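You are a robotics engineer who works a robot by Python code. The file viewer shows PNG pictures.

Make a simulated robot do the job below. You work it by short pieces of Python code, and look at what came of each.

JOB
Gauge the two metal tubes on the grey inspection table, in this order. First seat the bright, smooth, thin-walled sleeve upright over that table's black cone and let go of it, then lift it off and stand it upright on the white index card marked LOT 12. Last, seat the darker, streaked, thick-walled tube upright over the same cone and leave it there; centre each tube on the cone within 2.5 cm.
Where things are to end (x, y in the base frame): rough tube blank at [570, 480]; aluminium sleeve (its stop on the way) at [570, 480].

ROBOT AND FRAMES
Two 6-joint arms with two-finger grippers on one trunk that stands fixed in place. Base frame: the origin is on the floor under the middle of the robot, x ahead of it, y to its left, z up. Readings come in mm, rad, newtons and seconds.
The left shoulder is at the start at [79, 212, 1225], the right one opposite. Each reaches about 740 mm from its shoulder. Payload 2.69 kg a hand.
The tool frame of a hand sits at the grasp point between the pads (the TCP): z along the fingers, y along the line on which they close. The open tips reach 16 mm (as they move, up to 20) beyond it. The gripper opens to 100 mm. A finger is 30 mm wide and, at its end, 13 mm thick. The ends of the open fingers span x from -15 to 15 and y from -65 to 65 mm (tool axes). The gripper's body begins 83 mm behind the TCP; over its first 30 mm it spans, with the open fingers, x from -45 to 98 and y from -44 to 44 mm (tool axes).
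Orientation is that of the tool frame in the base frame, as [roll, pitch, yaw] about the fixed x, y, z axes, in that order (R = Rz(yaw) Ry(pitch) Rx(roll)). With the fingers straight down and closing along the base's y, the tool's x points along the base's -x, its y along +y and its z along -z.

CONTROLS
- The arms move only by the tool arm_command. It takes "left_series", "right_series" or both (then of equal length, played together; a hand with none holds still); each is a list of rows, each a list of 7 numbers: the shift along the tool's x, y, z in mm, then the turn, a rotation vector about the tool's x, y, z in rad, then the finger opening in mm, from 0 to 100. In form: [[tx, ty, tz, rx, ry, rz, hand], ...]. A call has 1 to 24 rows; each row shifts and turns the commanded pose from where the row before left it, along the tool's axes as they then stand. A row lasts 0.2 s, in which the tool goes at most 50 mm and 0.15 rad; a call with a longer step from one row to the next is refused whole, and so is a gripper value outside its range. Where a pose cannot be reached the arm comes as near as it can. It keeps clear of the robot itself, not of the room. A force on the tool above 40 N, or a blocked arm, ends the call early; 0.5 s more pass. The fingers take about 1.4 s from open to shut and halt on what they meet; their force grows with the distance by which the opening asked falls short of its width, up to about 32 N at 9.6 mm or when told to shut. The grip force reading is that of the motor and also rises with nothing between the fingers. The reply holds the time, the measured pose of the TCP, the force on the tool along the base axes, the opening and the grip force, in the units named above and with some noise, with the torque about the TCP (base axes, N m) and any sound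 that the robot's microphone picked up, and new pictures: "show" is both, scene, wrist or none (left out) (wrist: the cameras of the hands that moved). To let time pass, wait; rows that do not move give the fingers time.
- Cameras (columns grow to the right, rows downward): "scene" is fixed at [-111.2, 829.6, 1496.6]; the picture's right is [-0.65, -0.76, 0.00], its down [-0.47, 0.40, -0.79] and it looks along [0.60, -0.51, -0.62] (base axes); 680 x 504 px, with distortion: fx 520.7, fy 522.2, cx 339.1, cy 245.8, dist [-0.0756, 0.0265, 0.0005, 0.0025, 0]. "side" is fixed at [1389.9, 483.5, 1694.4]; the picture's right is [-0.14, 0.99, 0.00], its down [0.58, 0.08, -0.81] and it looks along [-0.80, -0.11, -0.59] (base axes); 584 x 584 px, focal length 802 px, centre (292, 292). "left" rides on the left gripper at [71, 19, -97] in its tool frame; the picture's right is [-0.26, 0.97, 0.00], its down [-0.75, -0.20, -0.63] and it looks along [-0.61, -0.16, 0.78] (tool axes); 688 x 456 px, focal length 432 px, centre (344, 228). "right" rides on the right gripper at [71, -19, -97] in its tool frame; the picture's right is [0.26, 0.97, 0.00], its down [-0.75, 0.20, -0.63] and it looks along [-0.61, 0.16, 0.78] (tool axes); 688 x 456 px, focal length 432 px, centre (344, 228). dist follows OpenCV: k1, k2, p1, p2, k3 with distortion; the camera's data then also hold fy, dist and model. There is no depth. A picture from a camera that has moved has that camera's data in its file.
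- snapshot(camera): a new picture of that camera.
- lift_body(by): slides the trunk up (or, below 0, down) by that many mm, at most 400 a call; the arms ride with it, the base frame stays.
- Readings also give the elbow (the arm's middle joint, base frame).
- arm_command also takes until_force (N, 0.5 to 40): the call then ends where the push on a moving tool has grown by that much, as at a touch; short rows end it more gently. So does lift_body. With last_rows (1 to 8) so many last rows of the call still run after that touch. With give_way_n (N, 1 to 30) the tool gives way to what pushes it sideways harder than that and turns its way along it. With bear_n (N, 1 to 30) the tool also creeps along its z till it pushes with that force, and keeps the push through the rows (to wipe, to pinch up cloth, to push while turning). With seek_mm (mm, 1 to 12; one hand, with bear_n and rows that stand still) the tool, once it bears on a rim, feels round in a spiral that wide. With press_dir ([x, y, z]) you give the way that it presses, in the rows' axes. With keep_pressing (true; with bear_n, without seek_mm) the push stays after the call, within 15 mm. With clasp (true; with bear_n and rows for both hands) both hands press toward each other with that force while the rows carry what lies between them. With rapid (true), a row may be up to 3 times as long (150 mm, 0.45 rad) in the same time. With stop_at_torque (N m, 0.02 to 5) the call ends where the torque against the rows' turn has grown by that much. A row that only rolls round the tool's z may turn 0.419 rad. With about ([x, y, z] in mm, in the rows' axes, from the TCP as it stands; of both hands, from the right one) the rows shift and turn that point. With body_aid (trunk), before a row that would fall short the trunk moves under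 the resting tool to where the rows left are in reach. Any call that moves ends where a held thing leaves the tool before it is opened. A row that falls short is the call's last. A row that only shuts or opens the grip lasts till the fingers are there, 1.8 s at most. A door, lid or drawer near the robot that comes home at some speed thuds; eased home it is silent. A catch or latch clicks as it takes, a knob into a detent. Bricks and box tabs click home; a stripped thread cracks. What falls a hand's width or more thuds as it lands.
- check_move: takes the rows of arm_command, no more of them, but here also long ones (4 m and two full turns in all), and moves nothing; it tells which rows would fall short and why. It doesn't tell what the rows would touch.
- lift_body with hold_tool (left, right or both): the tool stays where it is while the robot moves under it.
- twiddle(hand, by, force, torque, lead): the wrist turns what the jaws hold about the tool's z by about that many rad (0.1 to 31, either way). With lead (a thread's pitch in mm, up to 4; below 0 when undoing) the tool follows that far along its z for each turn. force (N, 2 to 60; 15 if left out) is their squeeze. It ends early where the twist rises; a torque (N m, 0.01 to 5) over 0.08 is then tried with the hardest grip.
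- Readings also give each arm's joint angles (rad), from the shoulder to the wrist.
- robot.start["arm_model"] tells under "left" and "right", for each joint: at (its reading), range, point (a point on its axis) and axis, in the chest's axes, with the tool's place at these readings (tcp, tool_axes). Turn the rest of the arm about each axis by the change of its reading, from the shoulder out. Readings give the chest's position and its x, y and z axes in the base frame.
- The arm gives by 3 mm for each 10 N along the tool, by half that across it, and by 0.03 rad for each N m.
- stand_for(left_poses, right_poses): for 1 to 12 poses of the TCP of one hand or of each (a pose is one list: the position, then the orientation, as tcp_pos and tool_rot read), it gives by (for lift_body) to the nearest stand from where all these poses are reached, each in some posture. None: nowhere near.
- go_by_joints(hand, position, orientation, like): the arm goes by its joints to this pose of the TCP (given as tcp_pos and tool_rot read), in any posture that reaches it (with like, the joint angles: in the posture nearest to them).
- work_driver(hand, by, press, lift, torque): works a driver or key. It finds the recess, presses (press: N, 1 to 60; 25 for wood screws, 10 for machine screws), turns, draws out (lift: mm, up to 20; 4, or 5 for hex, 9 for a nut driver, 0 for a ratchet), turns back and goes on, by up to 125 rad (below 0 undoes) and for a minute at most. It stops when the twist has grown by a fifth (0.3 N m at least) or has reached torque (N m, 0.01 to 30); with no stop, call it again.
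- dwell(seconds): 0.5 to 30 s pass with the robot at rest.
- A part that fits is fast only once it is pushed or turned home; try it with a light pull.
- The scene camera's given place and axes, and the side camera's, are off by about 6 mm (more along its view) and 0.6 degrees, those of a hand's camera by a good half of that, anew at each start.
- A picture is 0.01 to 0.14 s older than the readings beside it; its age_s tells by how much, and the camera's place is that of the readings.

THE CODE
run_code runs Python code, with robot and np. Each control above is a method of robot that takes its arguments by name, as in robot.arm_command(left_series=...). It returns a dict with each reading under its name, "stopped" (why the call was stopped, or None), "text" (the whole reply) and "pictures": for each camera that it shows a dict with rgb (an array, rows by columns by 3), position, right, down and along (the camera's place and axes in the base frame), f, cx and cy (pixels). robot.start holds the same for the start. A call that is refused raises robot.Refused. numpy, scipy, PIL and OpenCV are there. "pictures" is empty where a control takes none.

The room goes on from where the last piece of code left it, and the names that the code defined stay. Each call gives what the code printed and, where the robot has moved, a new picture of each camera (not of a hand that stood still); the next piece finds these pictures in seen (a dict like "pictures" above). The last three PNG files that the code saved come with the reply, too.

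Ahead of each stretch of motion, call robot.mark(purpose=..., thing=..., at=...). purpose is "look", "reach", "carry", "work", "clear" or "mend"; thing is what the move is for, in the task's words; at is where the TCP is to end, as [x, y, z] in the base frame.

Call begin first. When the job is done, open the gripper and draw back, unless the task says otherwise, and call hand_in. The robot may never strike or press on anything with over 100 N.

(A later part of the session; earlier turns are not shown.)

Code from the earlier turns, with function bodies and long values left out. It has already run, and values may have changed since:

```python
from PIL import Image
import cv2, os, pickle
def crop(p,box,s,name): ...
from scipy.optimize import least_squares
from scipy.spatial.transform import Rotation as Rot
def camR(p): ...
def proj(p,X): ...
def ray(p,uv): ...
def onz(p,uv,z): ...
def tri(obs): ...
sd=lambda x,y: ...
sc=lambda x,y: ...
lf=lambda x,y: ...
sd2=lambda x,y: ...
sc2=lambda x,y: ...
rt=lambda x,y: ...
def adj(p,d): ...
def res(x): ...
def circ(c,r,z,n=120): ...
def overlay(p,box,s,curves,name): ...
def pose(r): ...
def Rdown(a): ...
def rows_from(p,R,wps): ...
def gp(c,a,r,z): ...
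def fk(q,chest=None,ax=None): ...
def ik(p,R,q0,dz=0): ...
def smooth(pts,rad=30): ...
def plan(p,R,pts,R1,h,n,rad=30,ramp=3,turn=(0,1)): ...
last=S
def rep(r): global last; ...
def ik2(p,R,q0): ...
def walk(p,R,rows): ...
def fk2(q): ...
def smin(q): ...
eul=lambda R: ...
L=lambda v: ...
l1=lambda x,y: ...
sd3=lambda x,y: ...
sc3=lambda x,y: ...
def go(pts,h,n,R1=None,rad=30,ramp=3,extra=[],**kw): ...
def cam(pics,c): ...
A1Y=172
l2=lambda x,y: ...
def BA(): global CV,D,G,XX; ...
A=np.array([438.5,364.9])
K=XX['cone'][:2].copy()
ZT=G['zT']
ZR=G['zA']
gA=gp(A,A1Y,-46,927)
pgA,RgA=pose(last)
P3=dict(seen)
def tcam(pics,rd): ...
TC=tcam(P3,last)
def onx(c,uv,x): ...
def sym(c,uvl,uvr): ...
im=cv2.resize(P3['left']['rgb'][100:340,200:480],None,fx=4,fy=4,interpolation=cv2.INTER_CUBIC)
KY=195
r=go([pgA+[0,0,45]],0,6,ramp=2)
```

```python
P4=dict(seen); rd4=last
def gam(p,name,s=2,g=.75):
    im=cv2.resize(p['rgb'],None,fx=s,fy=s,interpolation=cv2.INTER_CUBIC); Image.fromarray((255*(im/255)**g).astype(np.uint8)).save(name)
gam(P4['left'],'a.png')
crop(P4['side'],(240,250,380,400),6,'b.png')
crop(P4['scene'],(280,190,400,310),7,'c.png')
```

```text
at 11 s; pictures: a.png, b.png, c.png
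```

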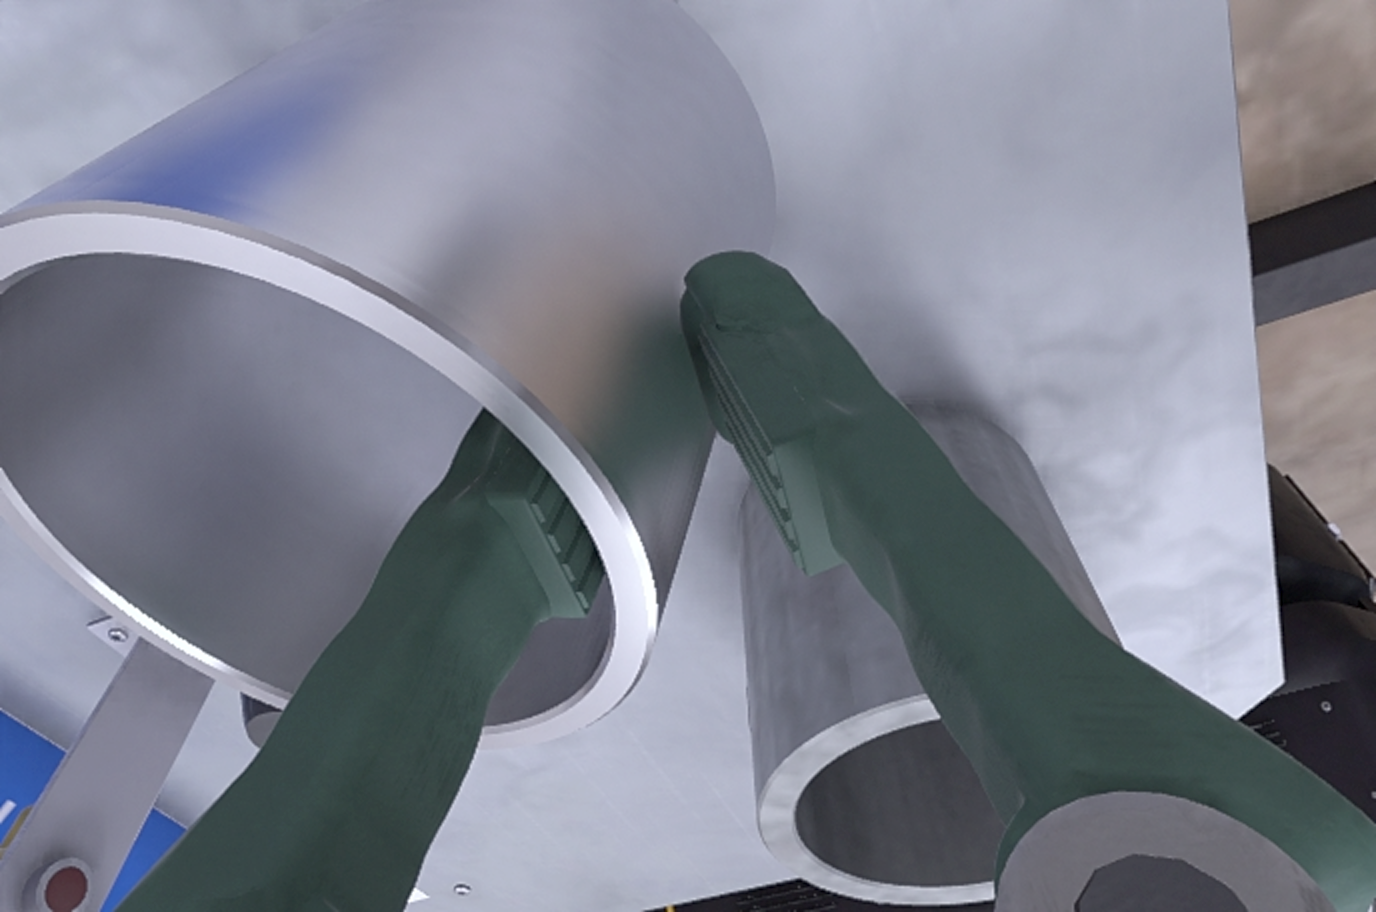

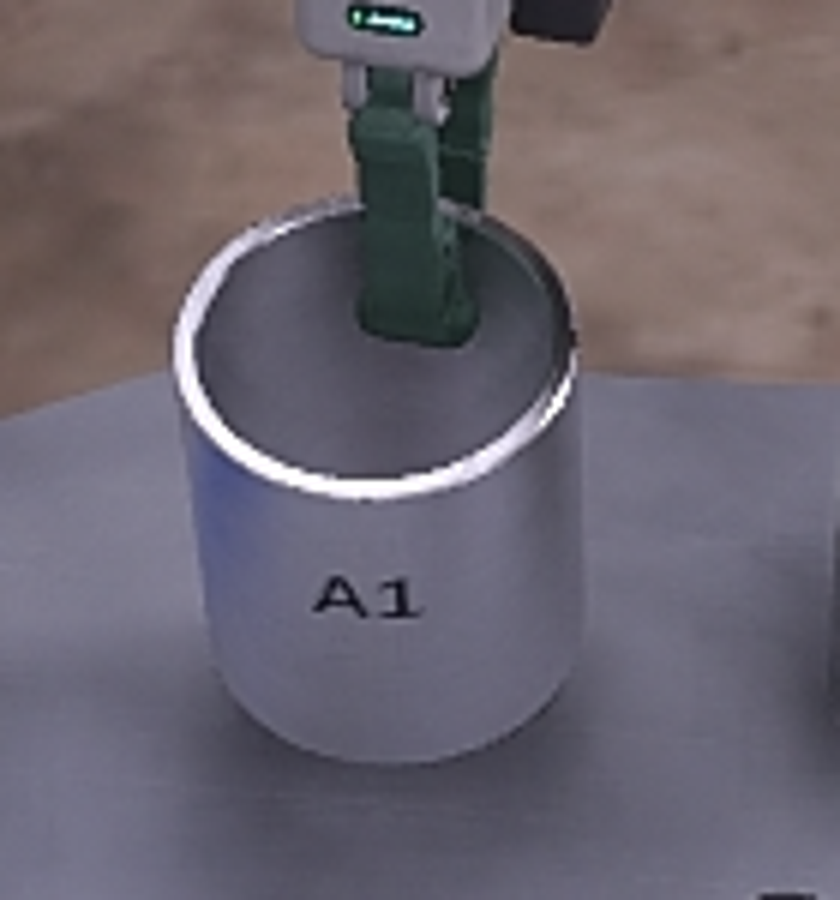

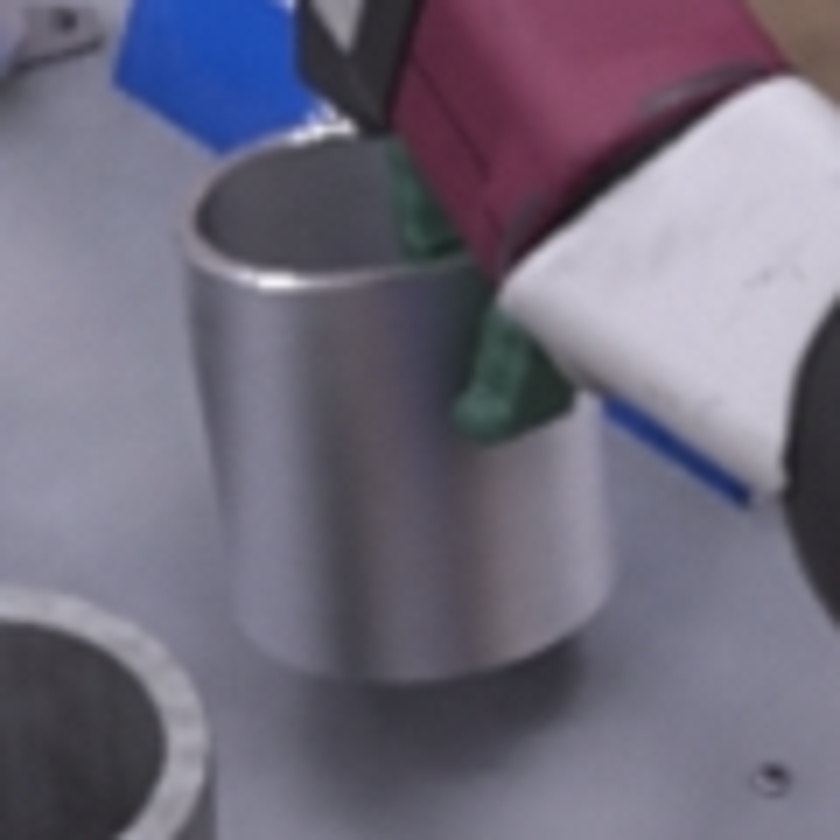

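```python
def fitcyl(obs,x0,H=107.4,verbose=True):
    # in tool frame: x = top centre(3), axis slopes(2); obs: (cam, kind, radius, pts)
    def f(x,show=False):
        c=x[:3];n=np.array([x[3],x[4],1]);n/=np.linalg.norm(n);r=[]
        for cm,kind,rad,w,pts in obs:
            e=[]
            for uv in pts:
                d=ray(cm,uv);o=cm['position']
                if kind=='sil':
                    m=np.cross(d,n);e.append(abs((o-c)@m)/np.linalg.norm(m)-rad)
                else:
                    cc=c+(n*H if kind=='bot' else 0);X=o+d*((cc-o)@n)/(d@n);e.append(np.linalg.norm(X-cc)-rad)
            if show: print(kind,np.round(e,1))
            r+=[a*w for a in e]
        return np.array(r)
    s=least_squares(f,x0,loss='soft_l1',f_scale=.5,x_scale=[1,1,1,.01,.01]); f(s.x,verbose)
    n=np.array([s.x[3],s.x[4],1]);n/=np.linalg.norm(n); print('top',s.x[:3].round(1),'axis deg',np.degrees(np.arctan(s.x[3:])).round(2),'bottom',(s.x[:3]+n*H).round(1)); return s.x[:3],n
def intool(c,rd):
    p,R=pose(rd); q=dict(c); q['position']=R.T@(c['position']-p)
    for k in('right','down','along'): q[k]=R.T@c[k]
    return q
h2=lambda ps:[l2(*p) for p in ps]
o3=[(TC,'top',47,1,h2([(0,280),(160,256),(300,272),(420,313),(560,400),(650,495),(686,600),(660,700),(570,772),(470,801),(220,782),(100,735),(0,675)])),
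(TC,'bot',50,1,h2([(560,5),(640,70),(690,160)])),(TC,'sil',50,1,h2([(40,197),(200,88),(707,450)]))]
c3,n3=fitcyl(o3,[0,-46,-23,0,0])
o4=[(TC,'top',47,1,h2([(0,253),(100,232),(240,258),(380,318),(500,400),(590,495),(633,600),(610,688),(520,735),(280,700),(150,633),(60,562),(0,492)])),
(TC,'bot',50,1,h2([(680,7),(735,70),(768,145)])),(TC,'sil',50,1,h2([(60,181),(170,118),(280,53),(697,490),(672,575)]))]
c4,n4=fitcyl(o4,[0,-46,-23,0,0.2])
sdT=intool(cam(P4,'side'),rd4); scT=intool(cam(P4,'scene'),rd4)
f1=lambda ps:[(240+x/6,250+y/6) for x,y in ps]; f2=lambda ps:[(280+x/7,190+y/7) for x,y in ps]
o4b=[(sdT,'top',47,.5,f1([(184,350),(240,450),(365,489),(490,458),(563,390),(320,209),(215,270)])),(sdT,'bot',50,.5,f1([(390,765),(270,730),(520,725)])),
(scT,'top',47,.5,f2([(190,225),(275,281),(400,272),(330,130),(240,163)])),(scT,'bot',50,.5,f2([(400,684),(290,665),(540,650)]))]
fitcyl(o4b,[0,-46,-23,0,0.2])
c5,n5=fitcyl(o4+o4b,[0,-46,-23,0,0.2],verbose=False)
```

```text
top [ 0.1 -0.   0.2  0.  -0.3  0.1  0.   0.2  0.1  0.2  0.1 -0.3 -0.1]
bot [ 0.4 -0.  -0.7]
sil [-0.   0.  -0.2]
top [  0.6 -48.1 -24.4] axis deg [-0.    0.66] bottom [  0.6 -46.9  83. ]
top [ 0.2  0.2 -0.3 -0.3 -0.   0.5  0.3 -0.1 -0.3  0.1  0.4  0.1 -0.6]
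bot [0.2 0.2 0.1]
sil [ 0.  -0.2 -0.2 -0.4 -0.4]
top [ -0.1 -54.3 -12.3] axis deg [ 0.34 12.98] bottom [  0.5 -30.1  92.3]
top [ 0.2 -0.6 -0.6  0.2  2.2  0.1  0.7]
bot [0.7 0.7 0.3]
top [-1.2  0.1 -3.2  0.1 -0.5]
bot [ 0.9  0.1 -0.2]
top [ -0.2 -52.9 -11.9] axis deg [-0.09 12.73] bottom [ -0.4 -29.2  92.8]
top [ -0.3 -54.1 -12.2] axis deg [ 0.33 12.92] bottom [  0.3 -30.1  92.4]
at 11 s; pictures: none, as the robot has not moved
```

```python
def Rlevel(a,n):
    n=np.array(n,float);n/=np.linalg.norm(n); ax=np.cross(n,[0,0,1]); return Rdown(a)@Rot.from_rotvec(ax/np.linalg.norm(ax)*np.arccos(n[2])).as_matrix()
def plan_pt(b,pts,R1,h,n,**kw):
    p,R=pose(last); b=np.array(b,float); rr=plan(p+R@b,R,pts,R1,h,n,**kw)
    return rows_from(p,R,[(q-Q@b,Q,h) for q,Q in walk(p+R@b,R,rr)])
def show(rows,b=None):
    p,R=pose(last); q=np.array(last['left_joint angles']); dz=last['chest position'][2]-1224.8
    for (P,Q),r in zip(walk(p,R,rows),rows):
        q,e=ik2(P-[0,0,dz],Q,q); print(P.round(),'' if b is None else (P+Q@b).round(),q.round(2),round(e,1),round(float(np.linalg.norm(r[:3])),1))
    print(robot.check_move(left_series=rows)['text'])
def run(rows,**kw):
    t=robot.check_move(left_series=rows)['text']
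    if 'every row is in reach' not in t: raise RuntimeError(t)
    r=robot.arm_command(left_series=rows,**kw); rep(r); return r
nA=np.array([0.002,np.tan(np.radians(12.7)),1]); nA/=np.linalg.norm(nA); bA=np.array([0,-29.5,92.7])
KY=180; RK=Rlevel(KY,nA)
p,R=pose(last); B=p+R@bA; print(B)
rows=plan_pt(bA,[[B[0]+20,B[1]+25,938],[*K,938],[*K,890]],RK,0,20,rad=30,turn=(0,.55))
show(rows,bA)
```

```text
[420.92872917 367.73069737 878.16554125]
[393. 373. 974.] [422. 369. 882.] [ 0.3   0.85  0.    1.67 -2.28  1.92 -1.54] 0.0 3.8
[394. 376. 981.] [425. 372. 889.] [ 0.3   0.87 -0.    1.68 -2.25  1.91 -1.52] 0.0 7.5
[396. 380. 991.] [428. 377. 900.] [ 0.3   0.91 -0.    1.69 -2.22  1.9  -1.5 ] 0.0 11.2
[ 398.  385. 1003.] [432. 382. 912.] [ 0.31  0.95  0.    1.7  -2.17  1.88 -1.47] 0.0 13.0
[ 401.  391. 1014.] [438. 388. 924.] [ 0.32  0.99  0.    1.7  -2.14  1.86 -1.45] 0.0 12.7
[ 408.  398. 1022.] [447. 396. 933.] [ 0.33  1.01  0.    1.68 -2.12  1.84 -1.45] 0.0 12.3
[ 416.  406. 1025.] [458. 404. 937.] [ 0.34  1.03  0.    1.65 -2.11  1.81 -1.46] 0.0 12.2
[ 426.  413. 1025.] [469. 412. 938.] [ 0.35  1.03 -0.    1.61 -2.12  1.77 -1.48] 0.0 12.4
[ 436.  421. 1024.] [481. 420. 938.] [ 0.36  1.03  0.    1.57 -2.13  1.74 -1.5 ] 0.0 12.4
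[ 446.  428. 1023.] [493. 428. 938.] [ 0.37  1.03  0.    1.52 -2.14  1.7  -1.52] 0.0 12.5
[ 456.  436. 1022.] [505. 436. 938.] [ 0.38  1.03  0.    1.47 -2.15  1.67 -1.55] 0.0 12.7
[ 468.  444. 1022.] [517. 444. 938.] [ 0.43  1.01 -0.    1.4  -2.18  1.66 -1.6 ] 0.0 14.4
[ 480.  452. 1022.] [529. 452. 938.] [ 0.47  0.99  0.    1.32 -2.2   1.66 -1.65] 0.0 14.4
[ 492.  460. 1022.] [541. 460. 938.] [ 0.52  0.98 -0.    1.23 -2.23  1.65 -1.71] 0.0 14.4
[ 504.  468. 1020.] [553. 468. 936.] [ 0.56  0.96 -0.    1.14 -2.26  1.63 -1.76] 0.0 14.3
[ 513.  474. 1012.] [562. 474. 928.] [ 0.6   0.94  0.    1.05 -2.29  1.59 -1.82] 0.0 14.1
[517. 477. 999.] [566. 477. 915.] [ 0.6   0.92  0.    0.99 -2.31  1.55 -1.85] 0.0 14.2
[518. 477. 986.] [567. 477. 902.] [ 0.6   0.9  -0.    0.97 -2.32  1.52 -1.86] 0.0 12.3
[518. 477. 978.] [567. 477. 894.] [ 0.59  0.89  0.    0.95 -2.33  1.5  -1.87] 0.0 8.2
[518. 477. 974.] [567. 477. 890.] [ 0.59  0.88  0.    0.94 -2.33  1.49 -1.88] 0.0 4.1
every row is in reach
at 11 s; pictures: scene, side
```

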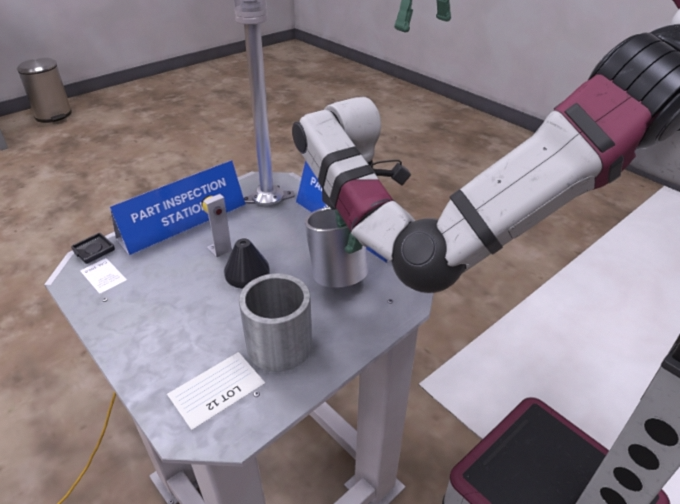

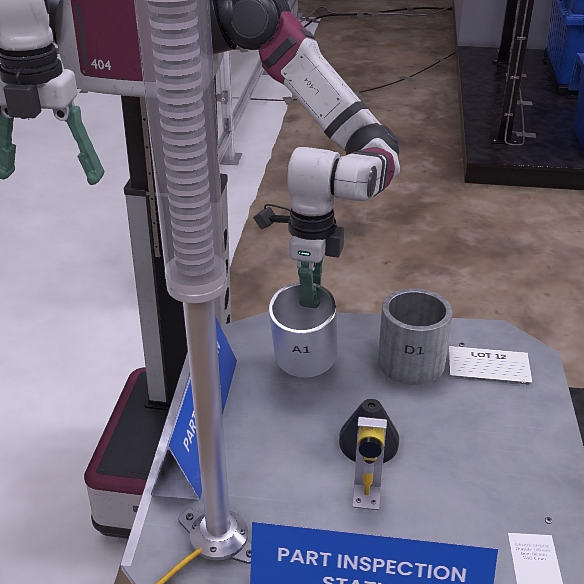

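```python
robot.mark(purpose='carry',thing='bright thin-walled sleeve, to the black cone',at=L(np.r_[K,ZT]-RK@bA))
rows=plan_pt(bA,[[B[0]+20,B[1]+25,938],[*K,938],[*K,880]],RK,0,19,rad=30,turn=(0,.55))
r=run(rows)
def snap():
    return {c:robot.snapshot(camera=c)['pictures'][c] for c in('left','side','scene')}
def held(b,n,ro,rm,H=107.4):
    p,R=pose(last); u=np.cross(n,[0,1,0]);u/=np.linalg.norm(u);v=np.cross(n,u);t=np.linspace(0,2*np.pi,120)[:,None]
    return [p+(c+r*(np.cos(t)*u+np.sin(t)*v))@R.T for c,r in((b,ro),(b-n*H,rm))]
P5=snap(); rd5=last; p,R=pose(last); print(p+R@bA,R@nA)
cur=held(bA,nA,50,47)+[circ(K,42.8,ZT),circ(K,12,913.4,40)]
overlay(cam(P5,'left'),(0,0,688,456),2,cur,'a.png')
overlay(cam(P5,'side'),(300,310,450,490),5,cur,'b.png')
overlay(cam(P5,'scene'),(190,170,310,310),6,cur,'c.png')
```

```text
stopped None t 16.1
  left_tcp_pos [516.7, 475.9, 965.9]
  left_tool_rot [-2.919, 0.005, -1.58]
  left_ft_force [-0.8, 0.0, -4.6]
  left_ft_torque [0.02, 0.23, 0.0]
  left_gripper_width 7.2
  left_finger_force 31.4
  left_joint angles [0.576, 0.876, 0.0, 0.946, -2.337, 1.471, -1.885]
  chest position [1.1, 29.8, 1294.3]
 * left joints allow a turn about the tool's z of: [0.873, -4.887]
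[565.93832666 475.8663325  882.00050028] [ 0.00096386  0.00304018 -0.99999491]
at 16 s; pictures: scene, left, side, a.png, b.png, c.png
```

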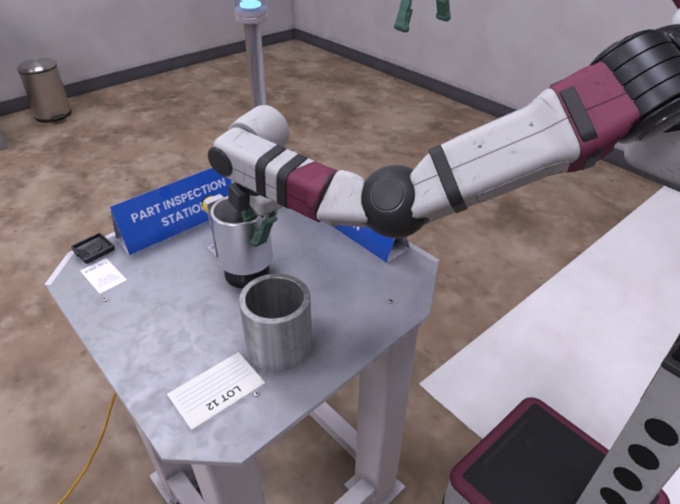

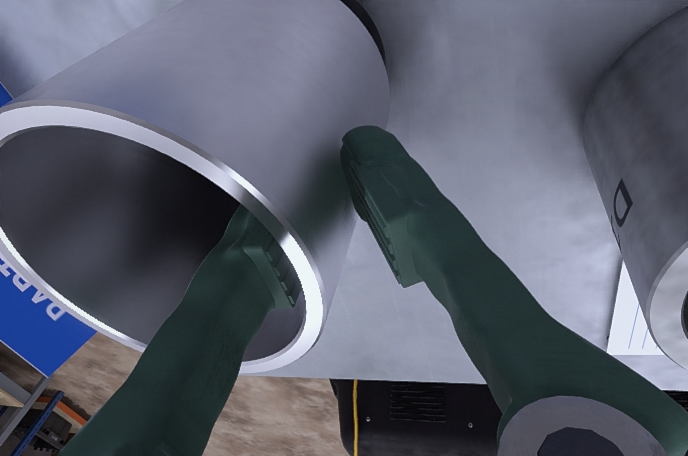

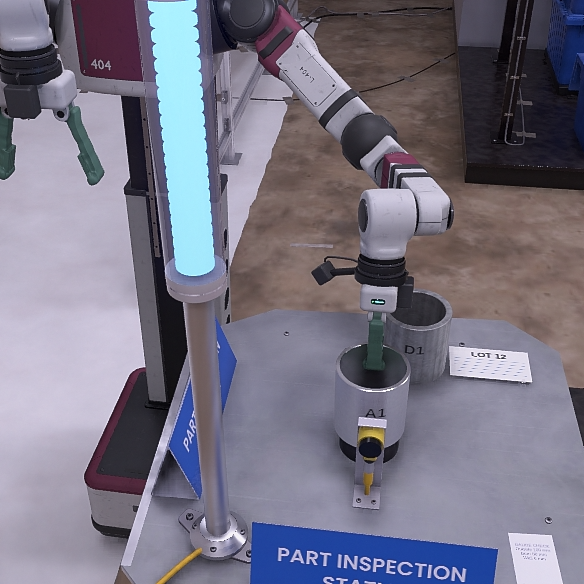

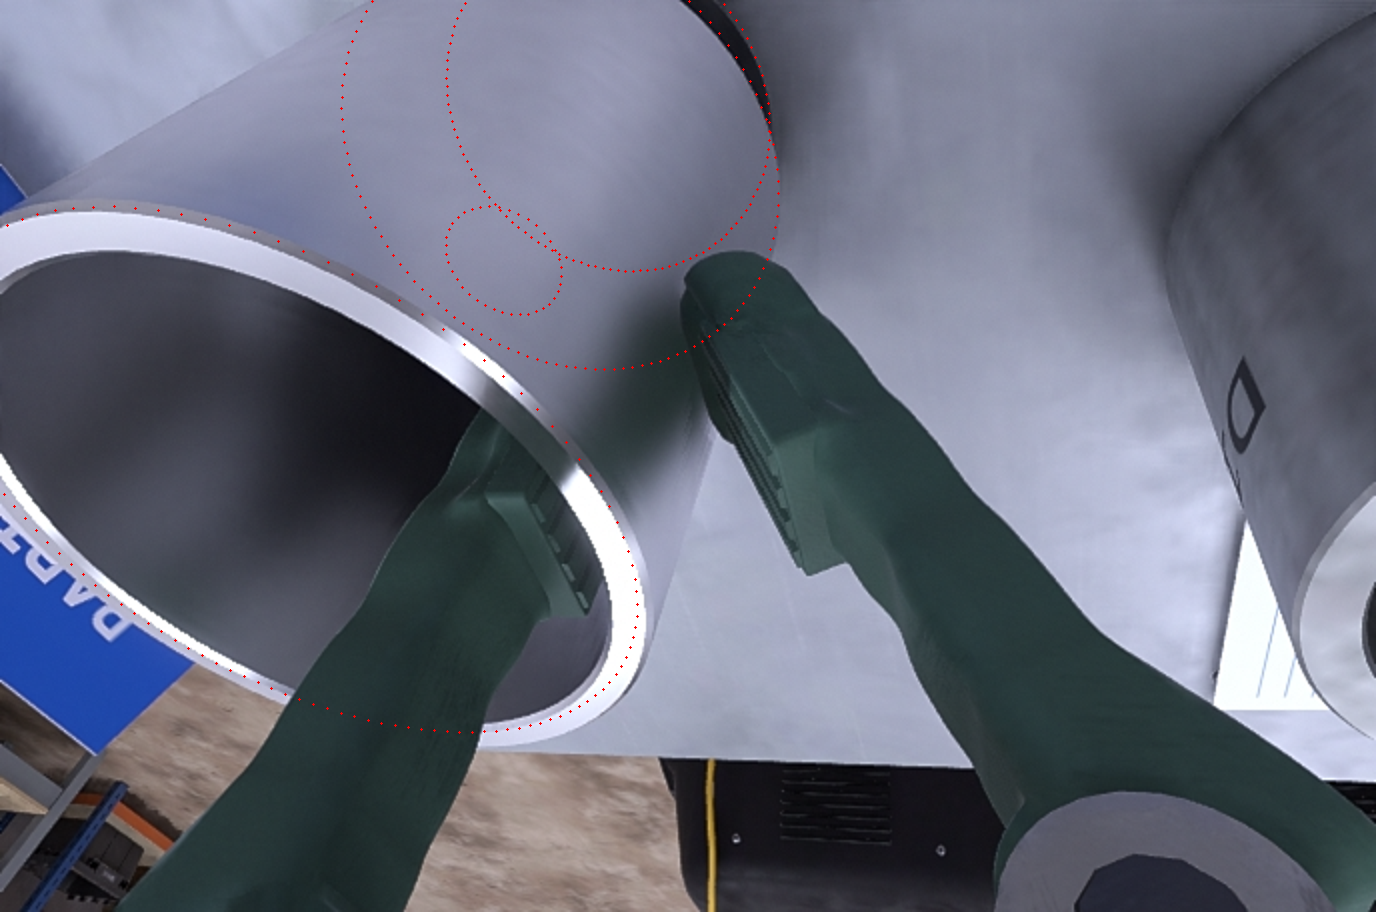

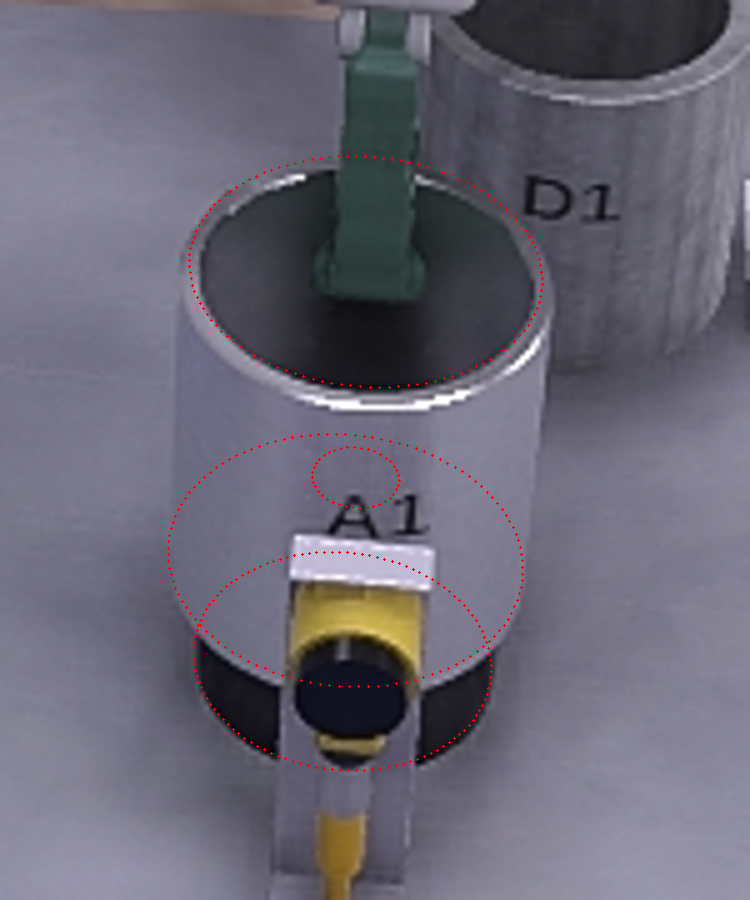

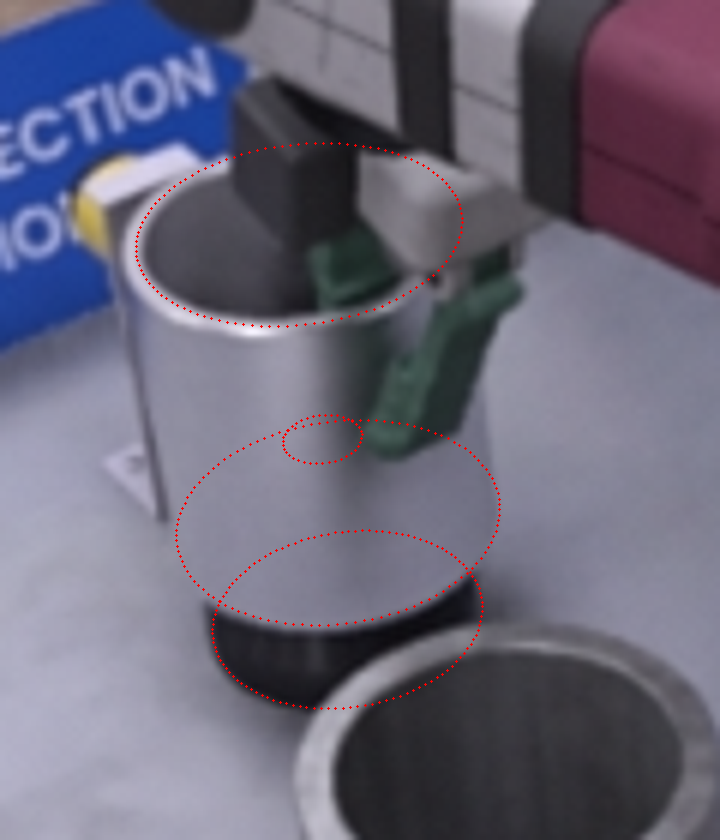

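```python
p,R=pose(last)
R1=R@Rot.from_rotvec([0.008,0,0]).as_matrix()
zs=np.cumsum([4,5,5,5,4,4,3,3,2,2,1.5,1])
W=[(p+np.array([-0.8,0.8,0])*min(1,(i+1)/4)-[0,0,z],R@Rot.from_rotvec([0.008*min(1,(i+1)/4),0,0]).as_matrix(),0) for i,z in enumerate(zs)]
r=run(rows_from(p,R,W),until_force=7)
p,R=pose(last); print(p+R@bA)
```

```text
stopped None t 18.9
  left_tcp_pos [516.1, 477.8, 927.2]
  left_tool_rot [-2.909, 0.005, -1.577]
  left_ft_force [0.8, 0.8, -3.8]
  left_ft_torque [0.05, 0.14, 0.06]
  left_gripper_width 7.2
  left_finger_force 32.1
  left_joint angles [0.552, 0.826, 0.0, 0.857, -2.36, 1.358, -1.932]
  chest position [0.8, 29.7, 1294.3]
 * left joints allow a turn about the tool's z of: [0.873, -5.061]
[566.17470429 477.90637518 843.79704637]
at 19 s; pictures: scene, left, side
```

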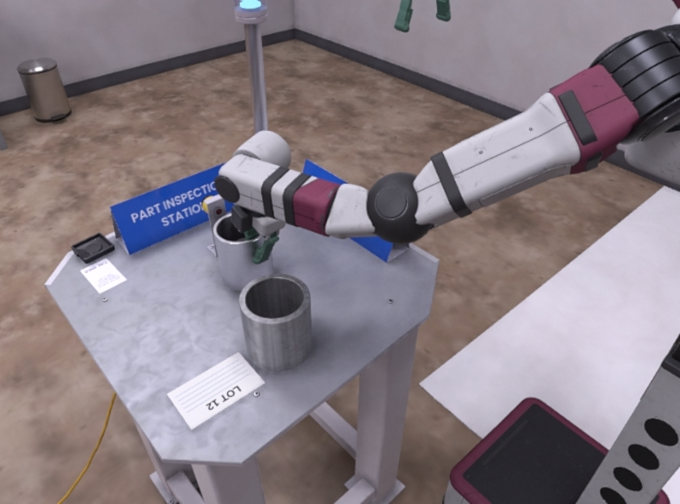

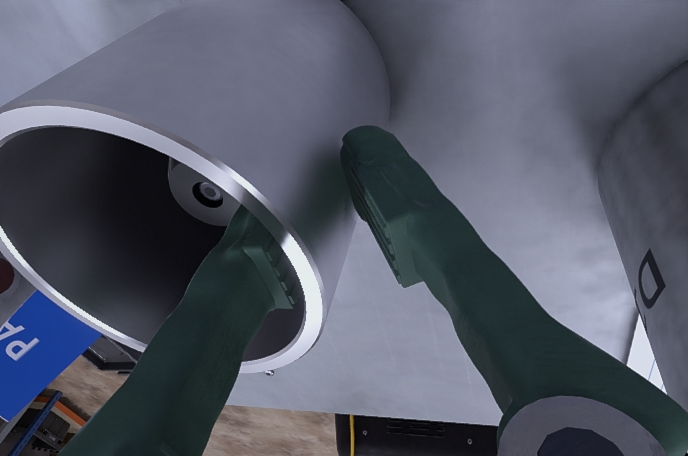

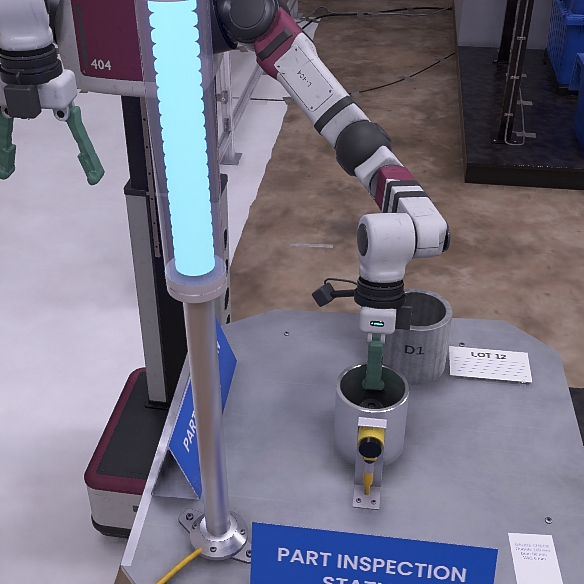

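```python
def down(steps,h=0,**kw):
    p,R=pose(last); return run(rows_from(p,R,[(p-[0,0,z],R,h) for z in np.cumsum(steps)]),**kw)
r=down([.7]*5,until_force=4)
p,R=pose(last); print(p+R@bA)
P6=snap()
cur=[circ(K,50,ZT),circ(K,47,ZR),circ(K,12,913.4,40)]
overlay(cam(P6,'left'),(0,0,688,456),2,cur,'a.png')
overlay(cam(P6,'side'),(300,310,450,490),5,cur,'b.png')
overlay(cam(P6,'scene'),(190,170,310,310),6,cur,'c.png')
```

```text
stopped stopped in row 4 (left hand): the force on the tool changed by as much as was asked; the commanded pose now lies on the row's line, as far along as the tool got t 20.1
  left_tcp_pos [516.8, 478.3, 927.0]
  left_tool_rot [-2.909, 0.005, -1.577]
  left_ft_force [0.0, 0.9, -3.1]
  left_ft_torque [-0.04, 0.16, 0.03]
  left_gripper_width 7.2
  left_finger_force 31.9
  left_joint angles [0.555, 0.824, 0.0, 0.85, -2.36, 1.354, -1.936]
  chest position [0.7, 28.0, 1294.5]
 * left joints allow a turn about the tool's z of: [0.873, -5.061]
 * stopped in row 4 (left hand): the force on the tool changed by as much as was asked; the commanded pose now lies on the row's line, as far along as the tool got
[566.87470429 478.40637518 843.59704637]
at 20 s; pictures: scene, right, side, a.png, b.png, c.png
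```

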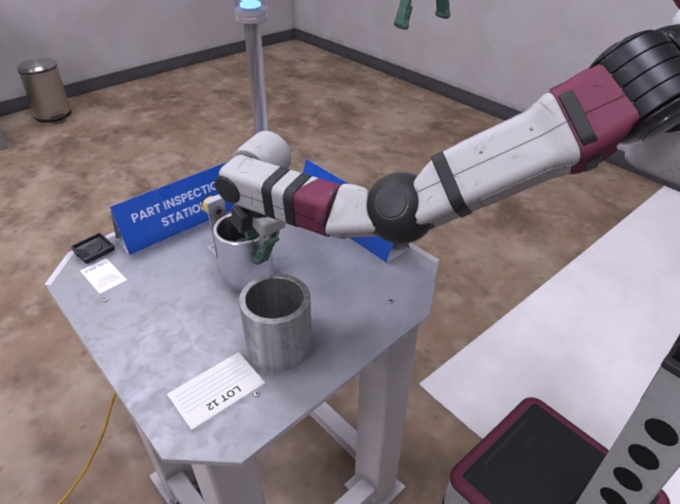

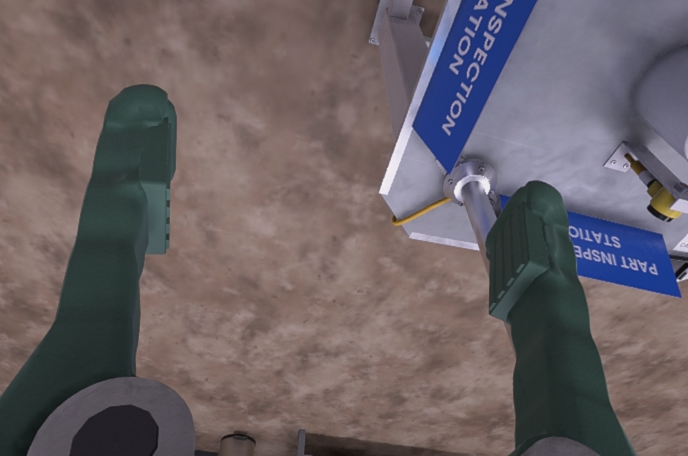

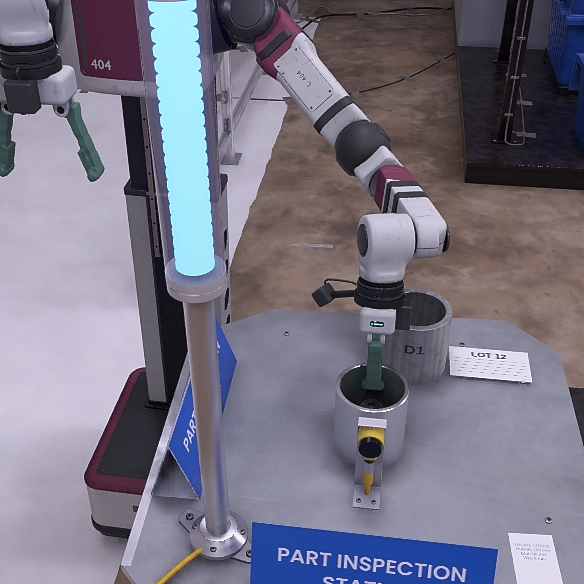

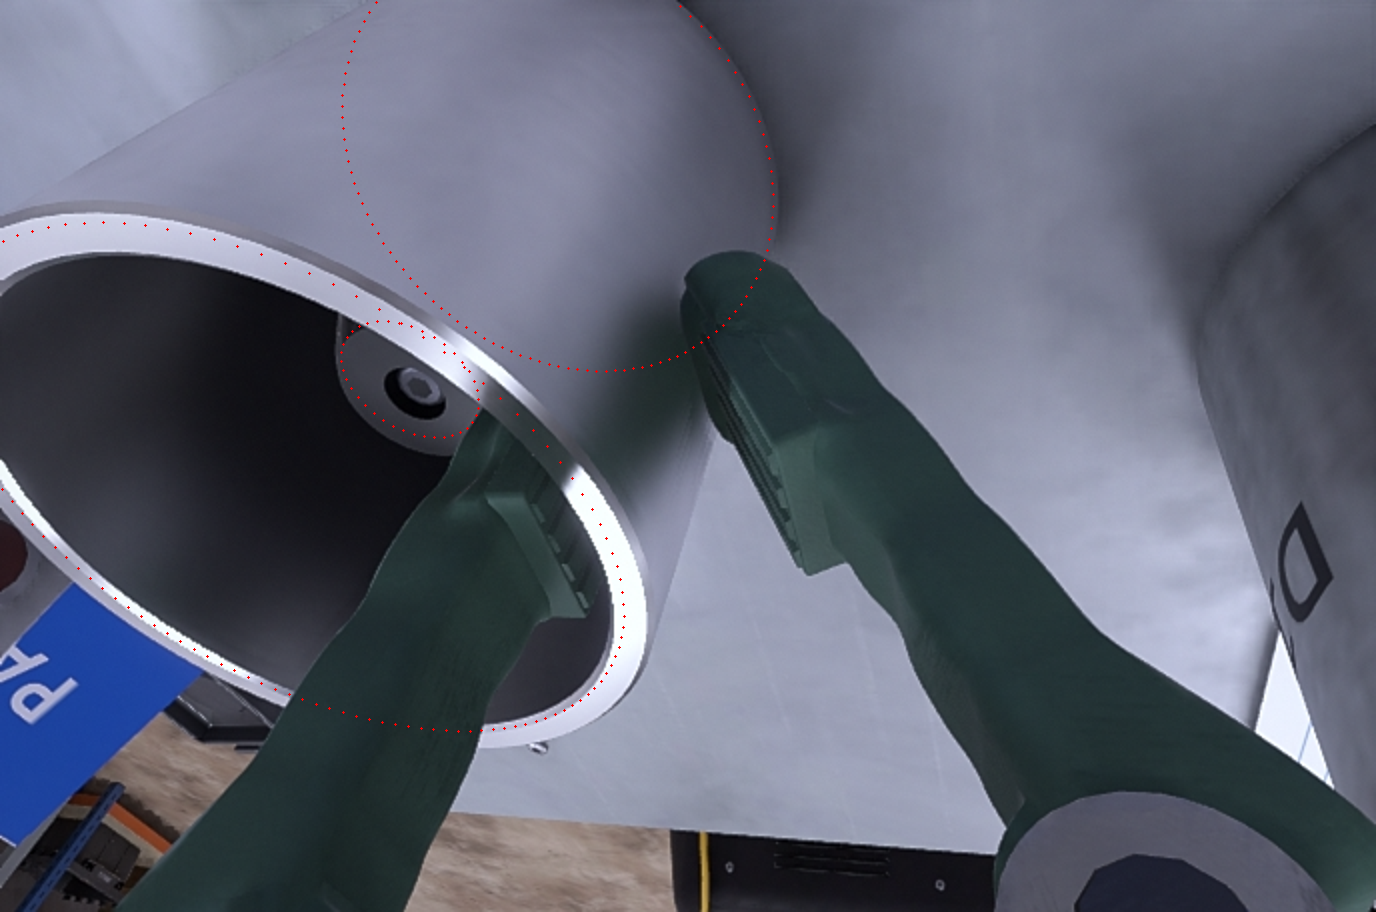

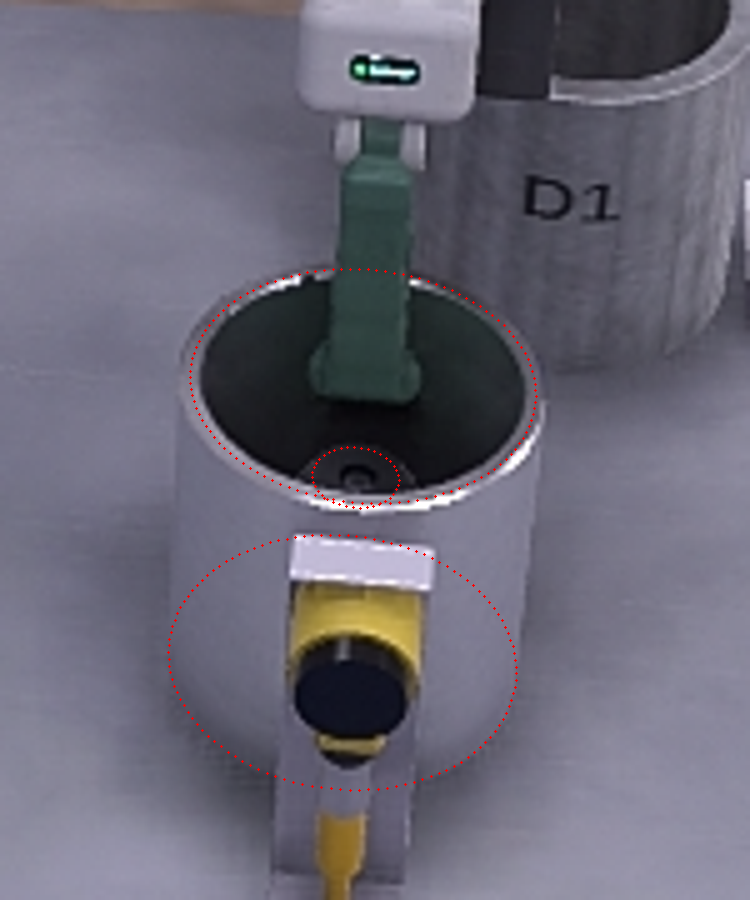

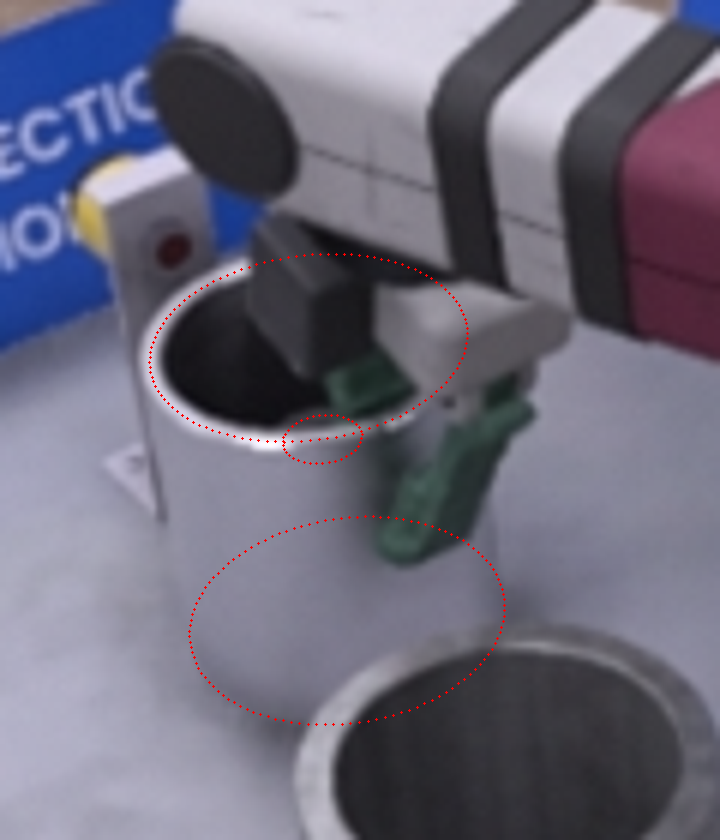

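```python
p,R=pose(last)
robot.mark(purpose='clear',thing='bright thin-walled sleeve, seated over the cone',at=L(p))
rep(robot.arm_command(left_series=[[0,0,0,0,0,0,30]]))
rep(robot.dwell(seconds=2))
P7=snap()
overlay(cam(P7,'left'),(0,0,688,456),2,cur,'a.png')
overlay(cam(P7,'side'),(300,310,450,490),5,cur,'b.png')
```

```text
stopped None t 21.8
  left_tcp_pos [518.3, 476.9, 925.2]
  left_tool_rot [-2.909, 0.007, -1.583]
  left_ft_force [-0.5, 0.4, -0.2]
  left_ft_torque [-0.03, 0.0, -0.01]
  left_gripper_width 30.0
  left_finger_force 0.0
  left_joint angles [0.553, 0.822, 0.0, 0.845, -2.358, 1.349, -1.944]
  chest position [0.9, 28.1, 1294.2]
 * left joints allow a turn about the tool's z of: [0.873, -5.061]
stopped None t 23.8
  left_tcp_pos [518.7, 477.1, 925.3]
  left_tool_rot [-2.909, 0.007, -1.583]
  left_ft_force [-0.5, 0.1, -0.3]
  left_ft_torque [0.0, 0.0, -0.01]
  left_gripper_width 30.0
  left_finger_force 0.1
  left_joint angles [0.555, 0.822, 0.0, 0.841, -2.36, 1.347, -1.946]
  chest position [0.9, 28.0, 1294.2]
at 24 s; pictures: scene, left, side, a.png, b.png
```

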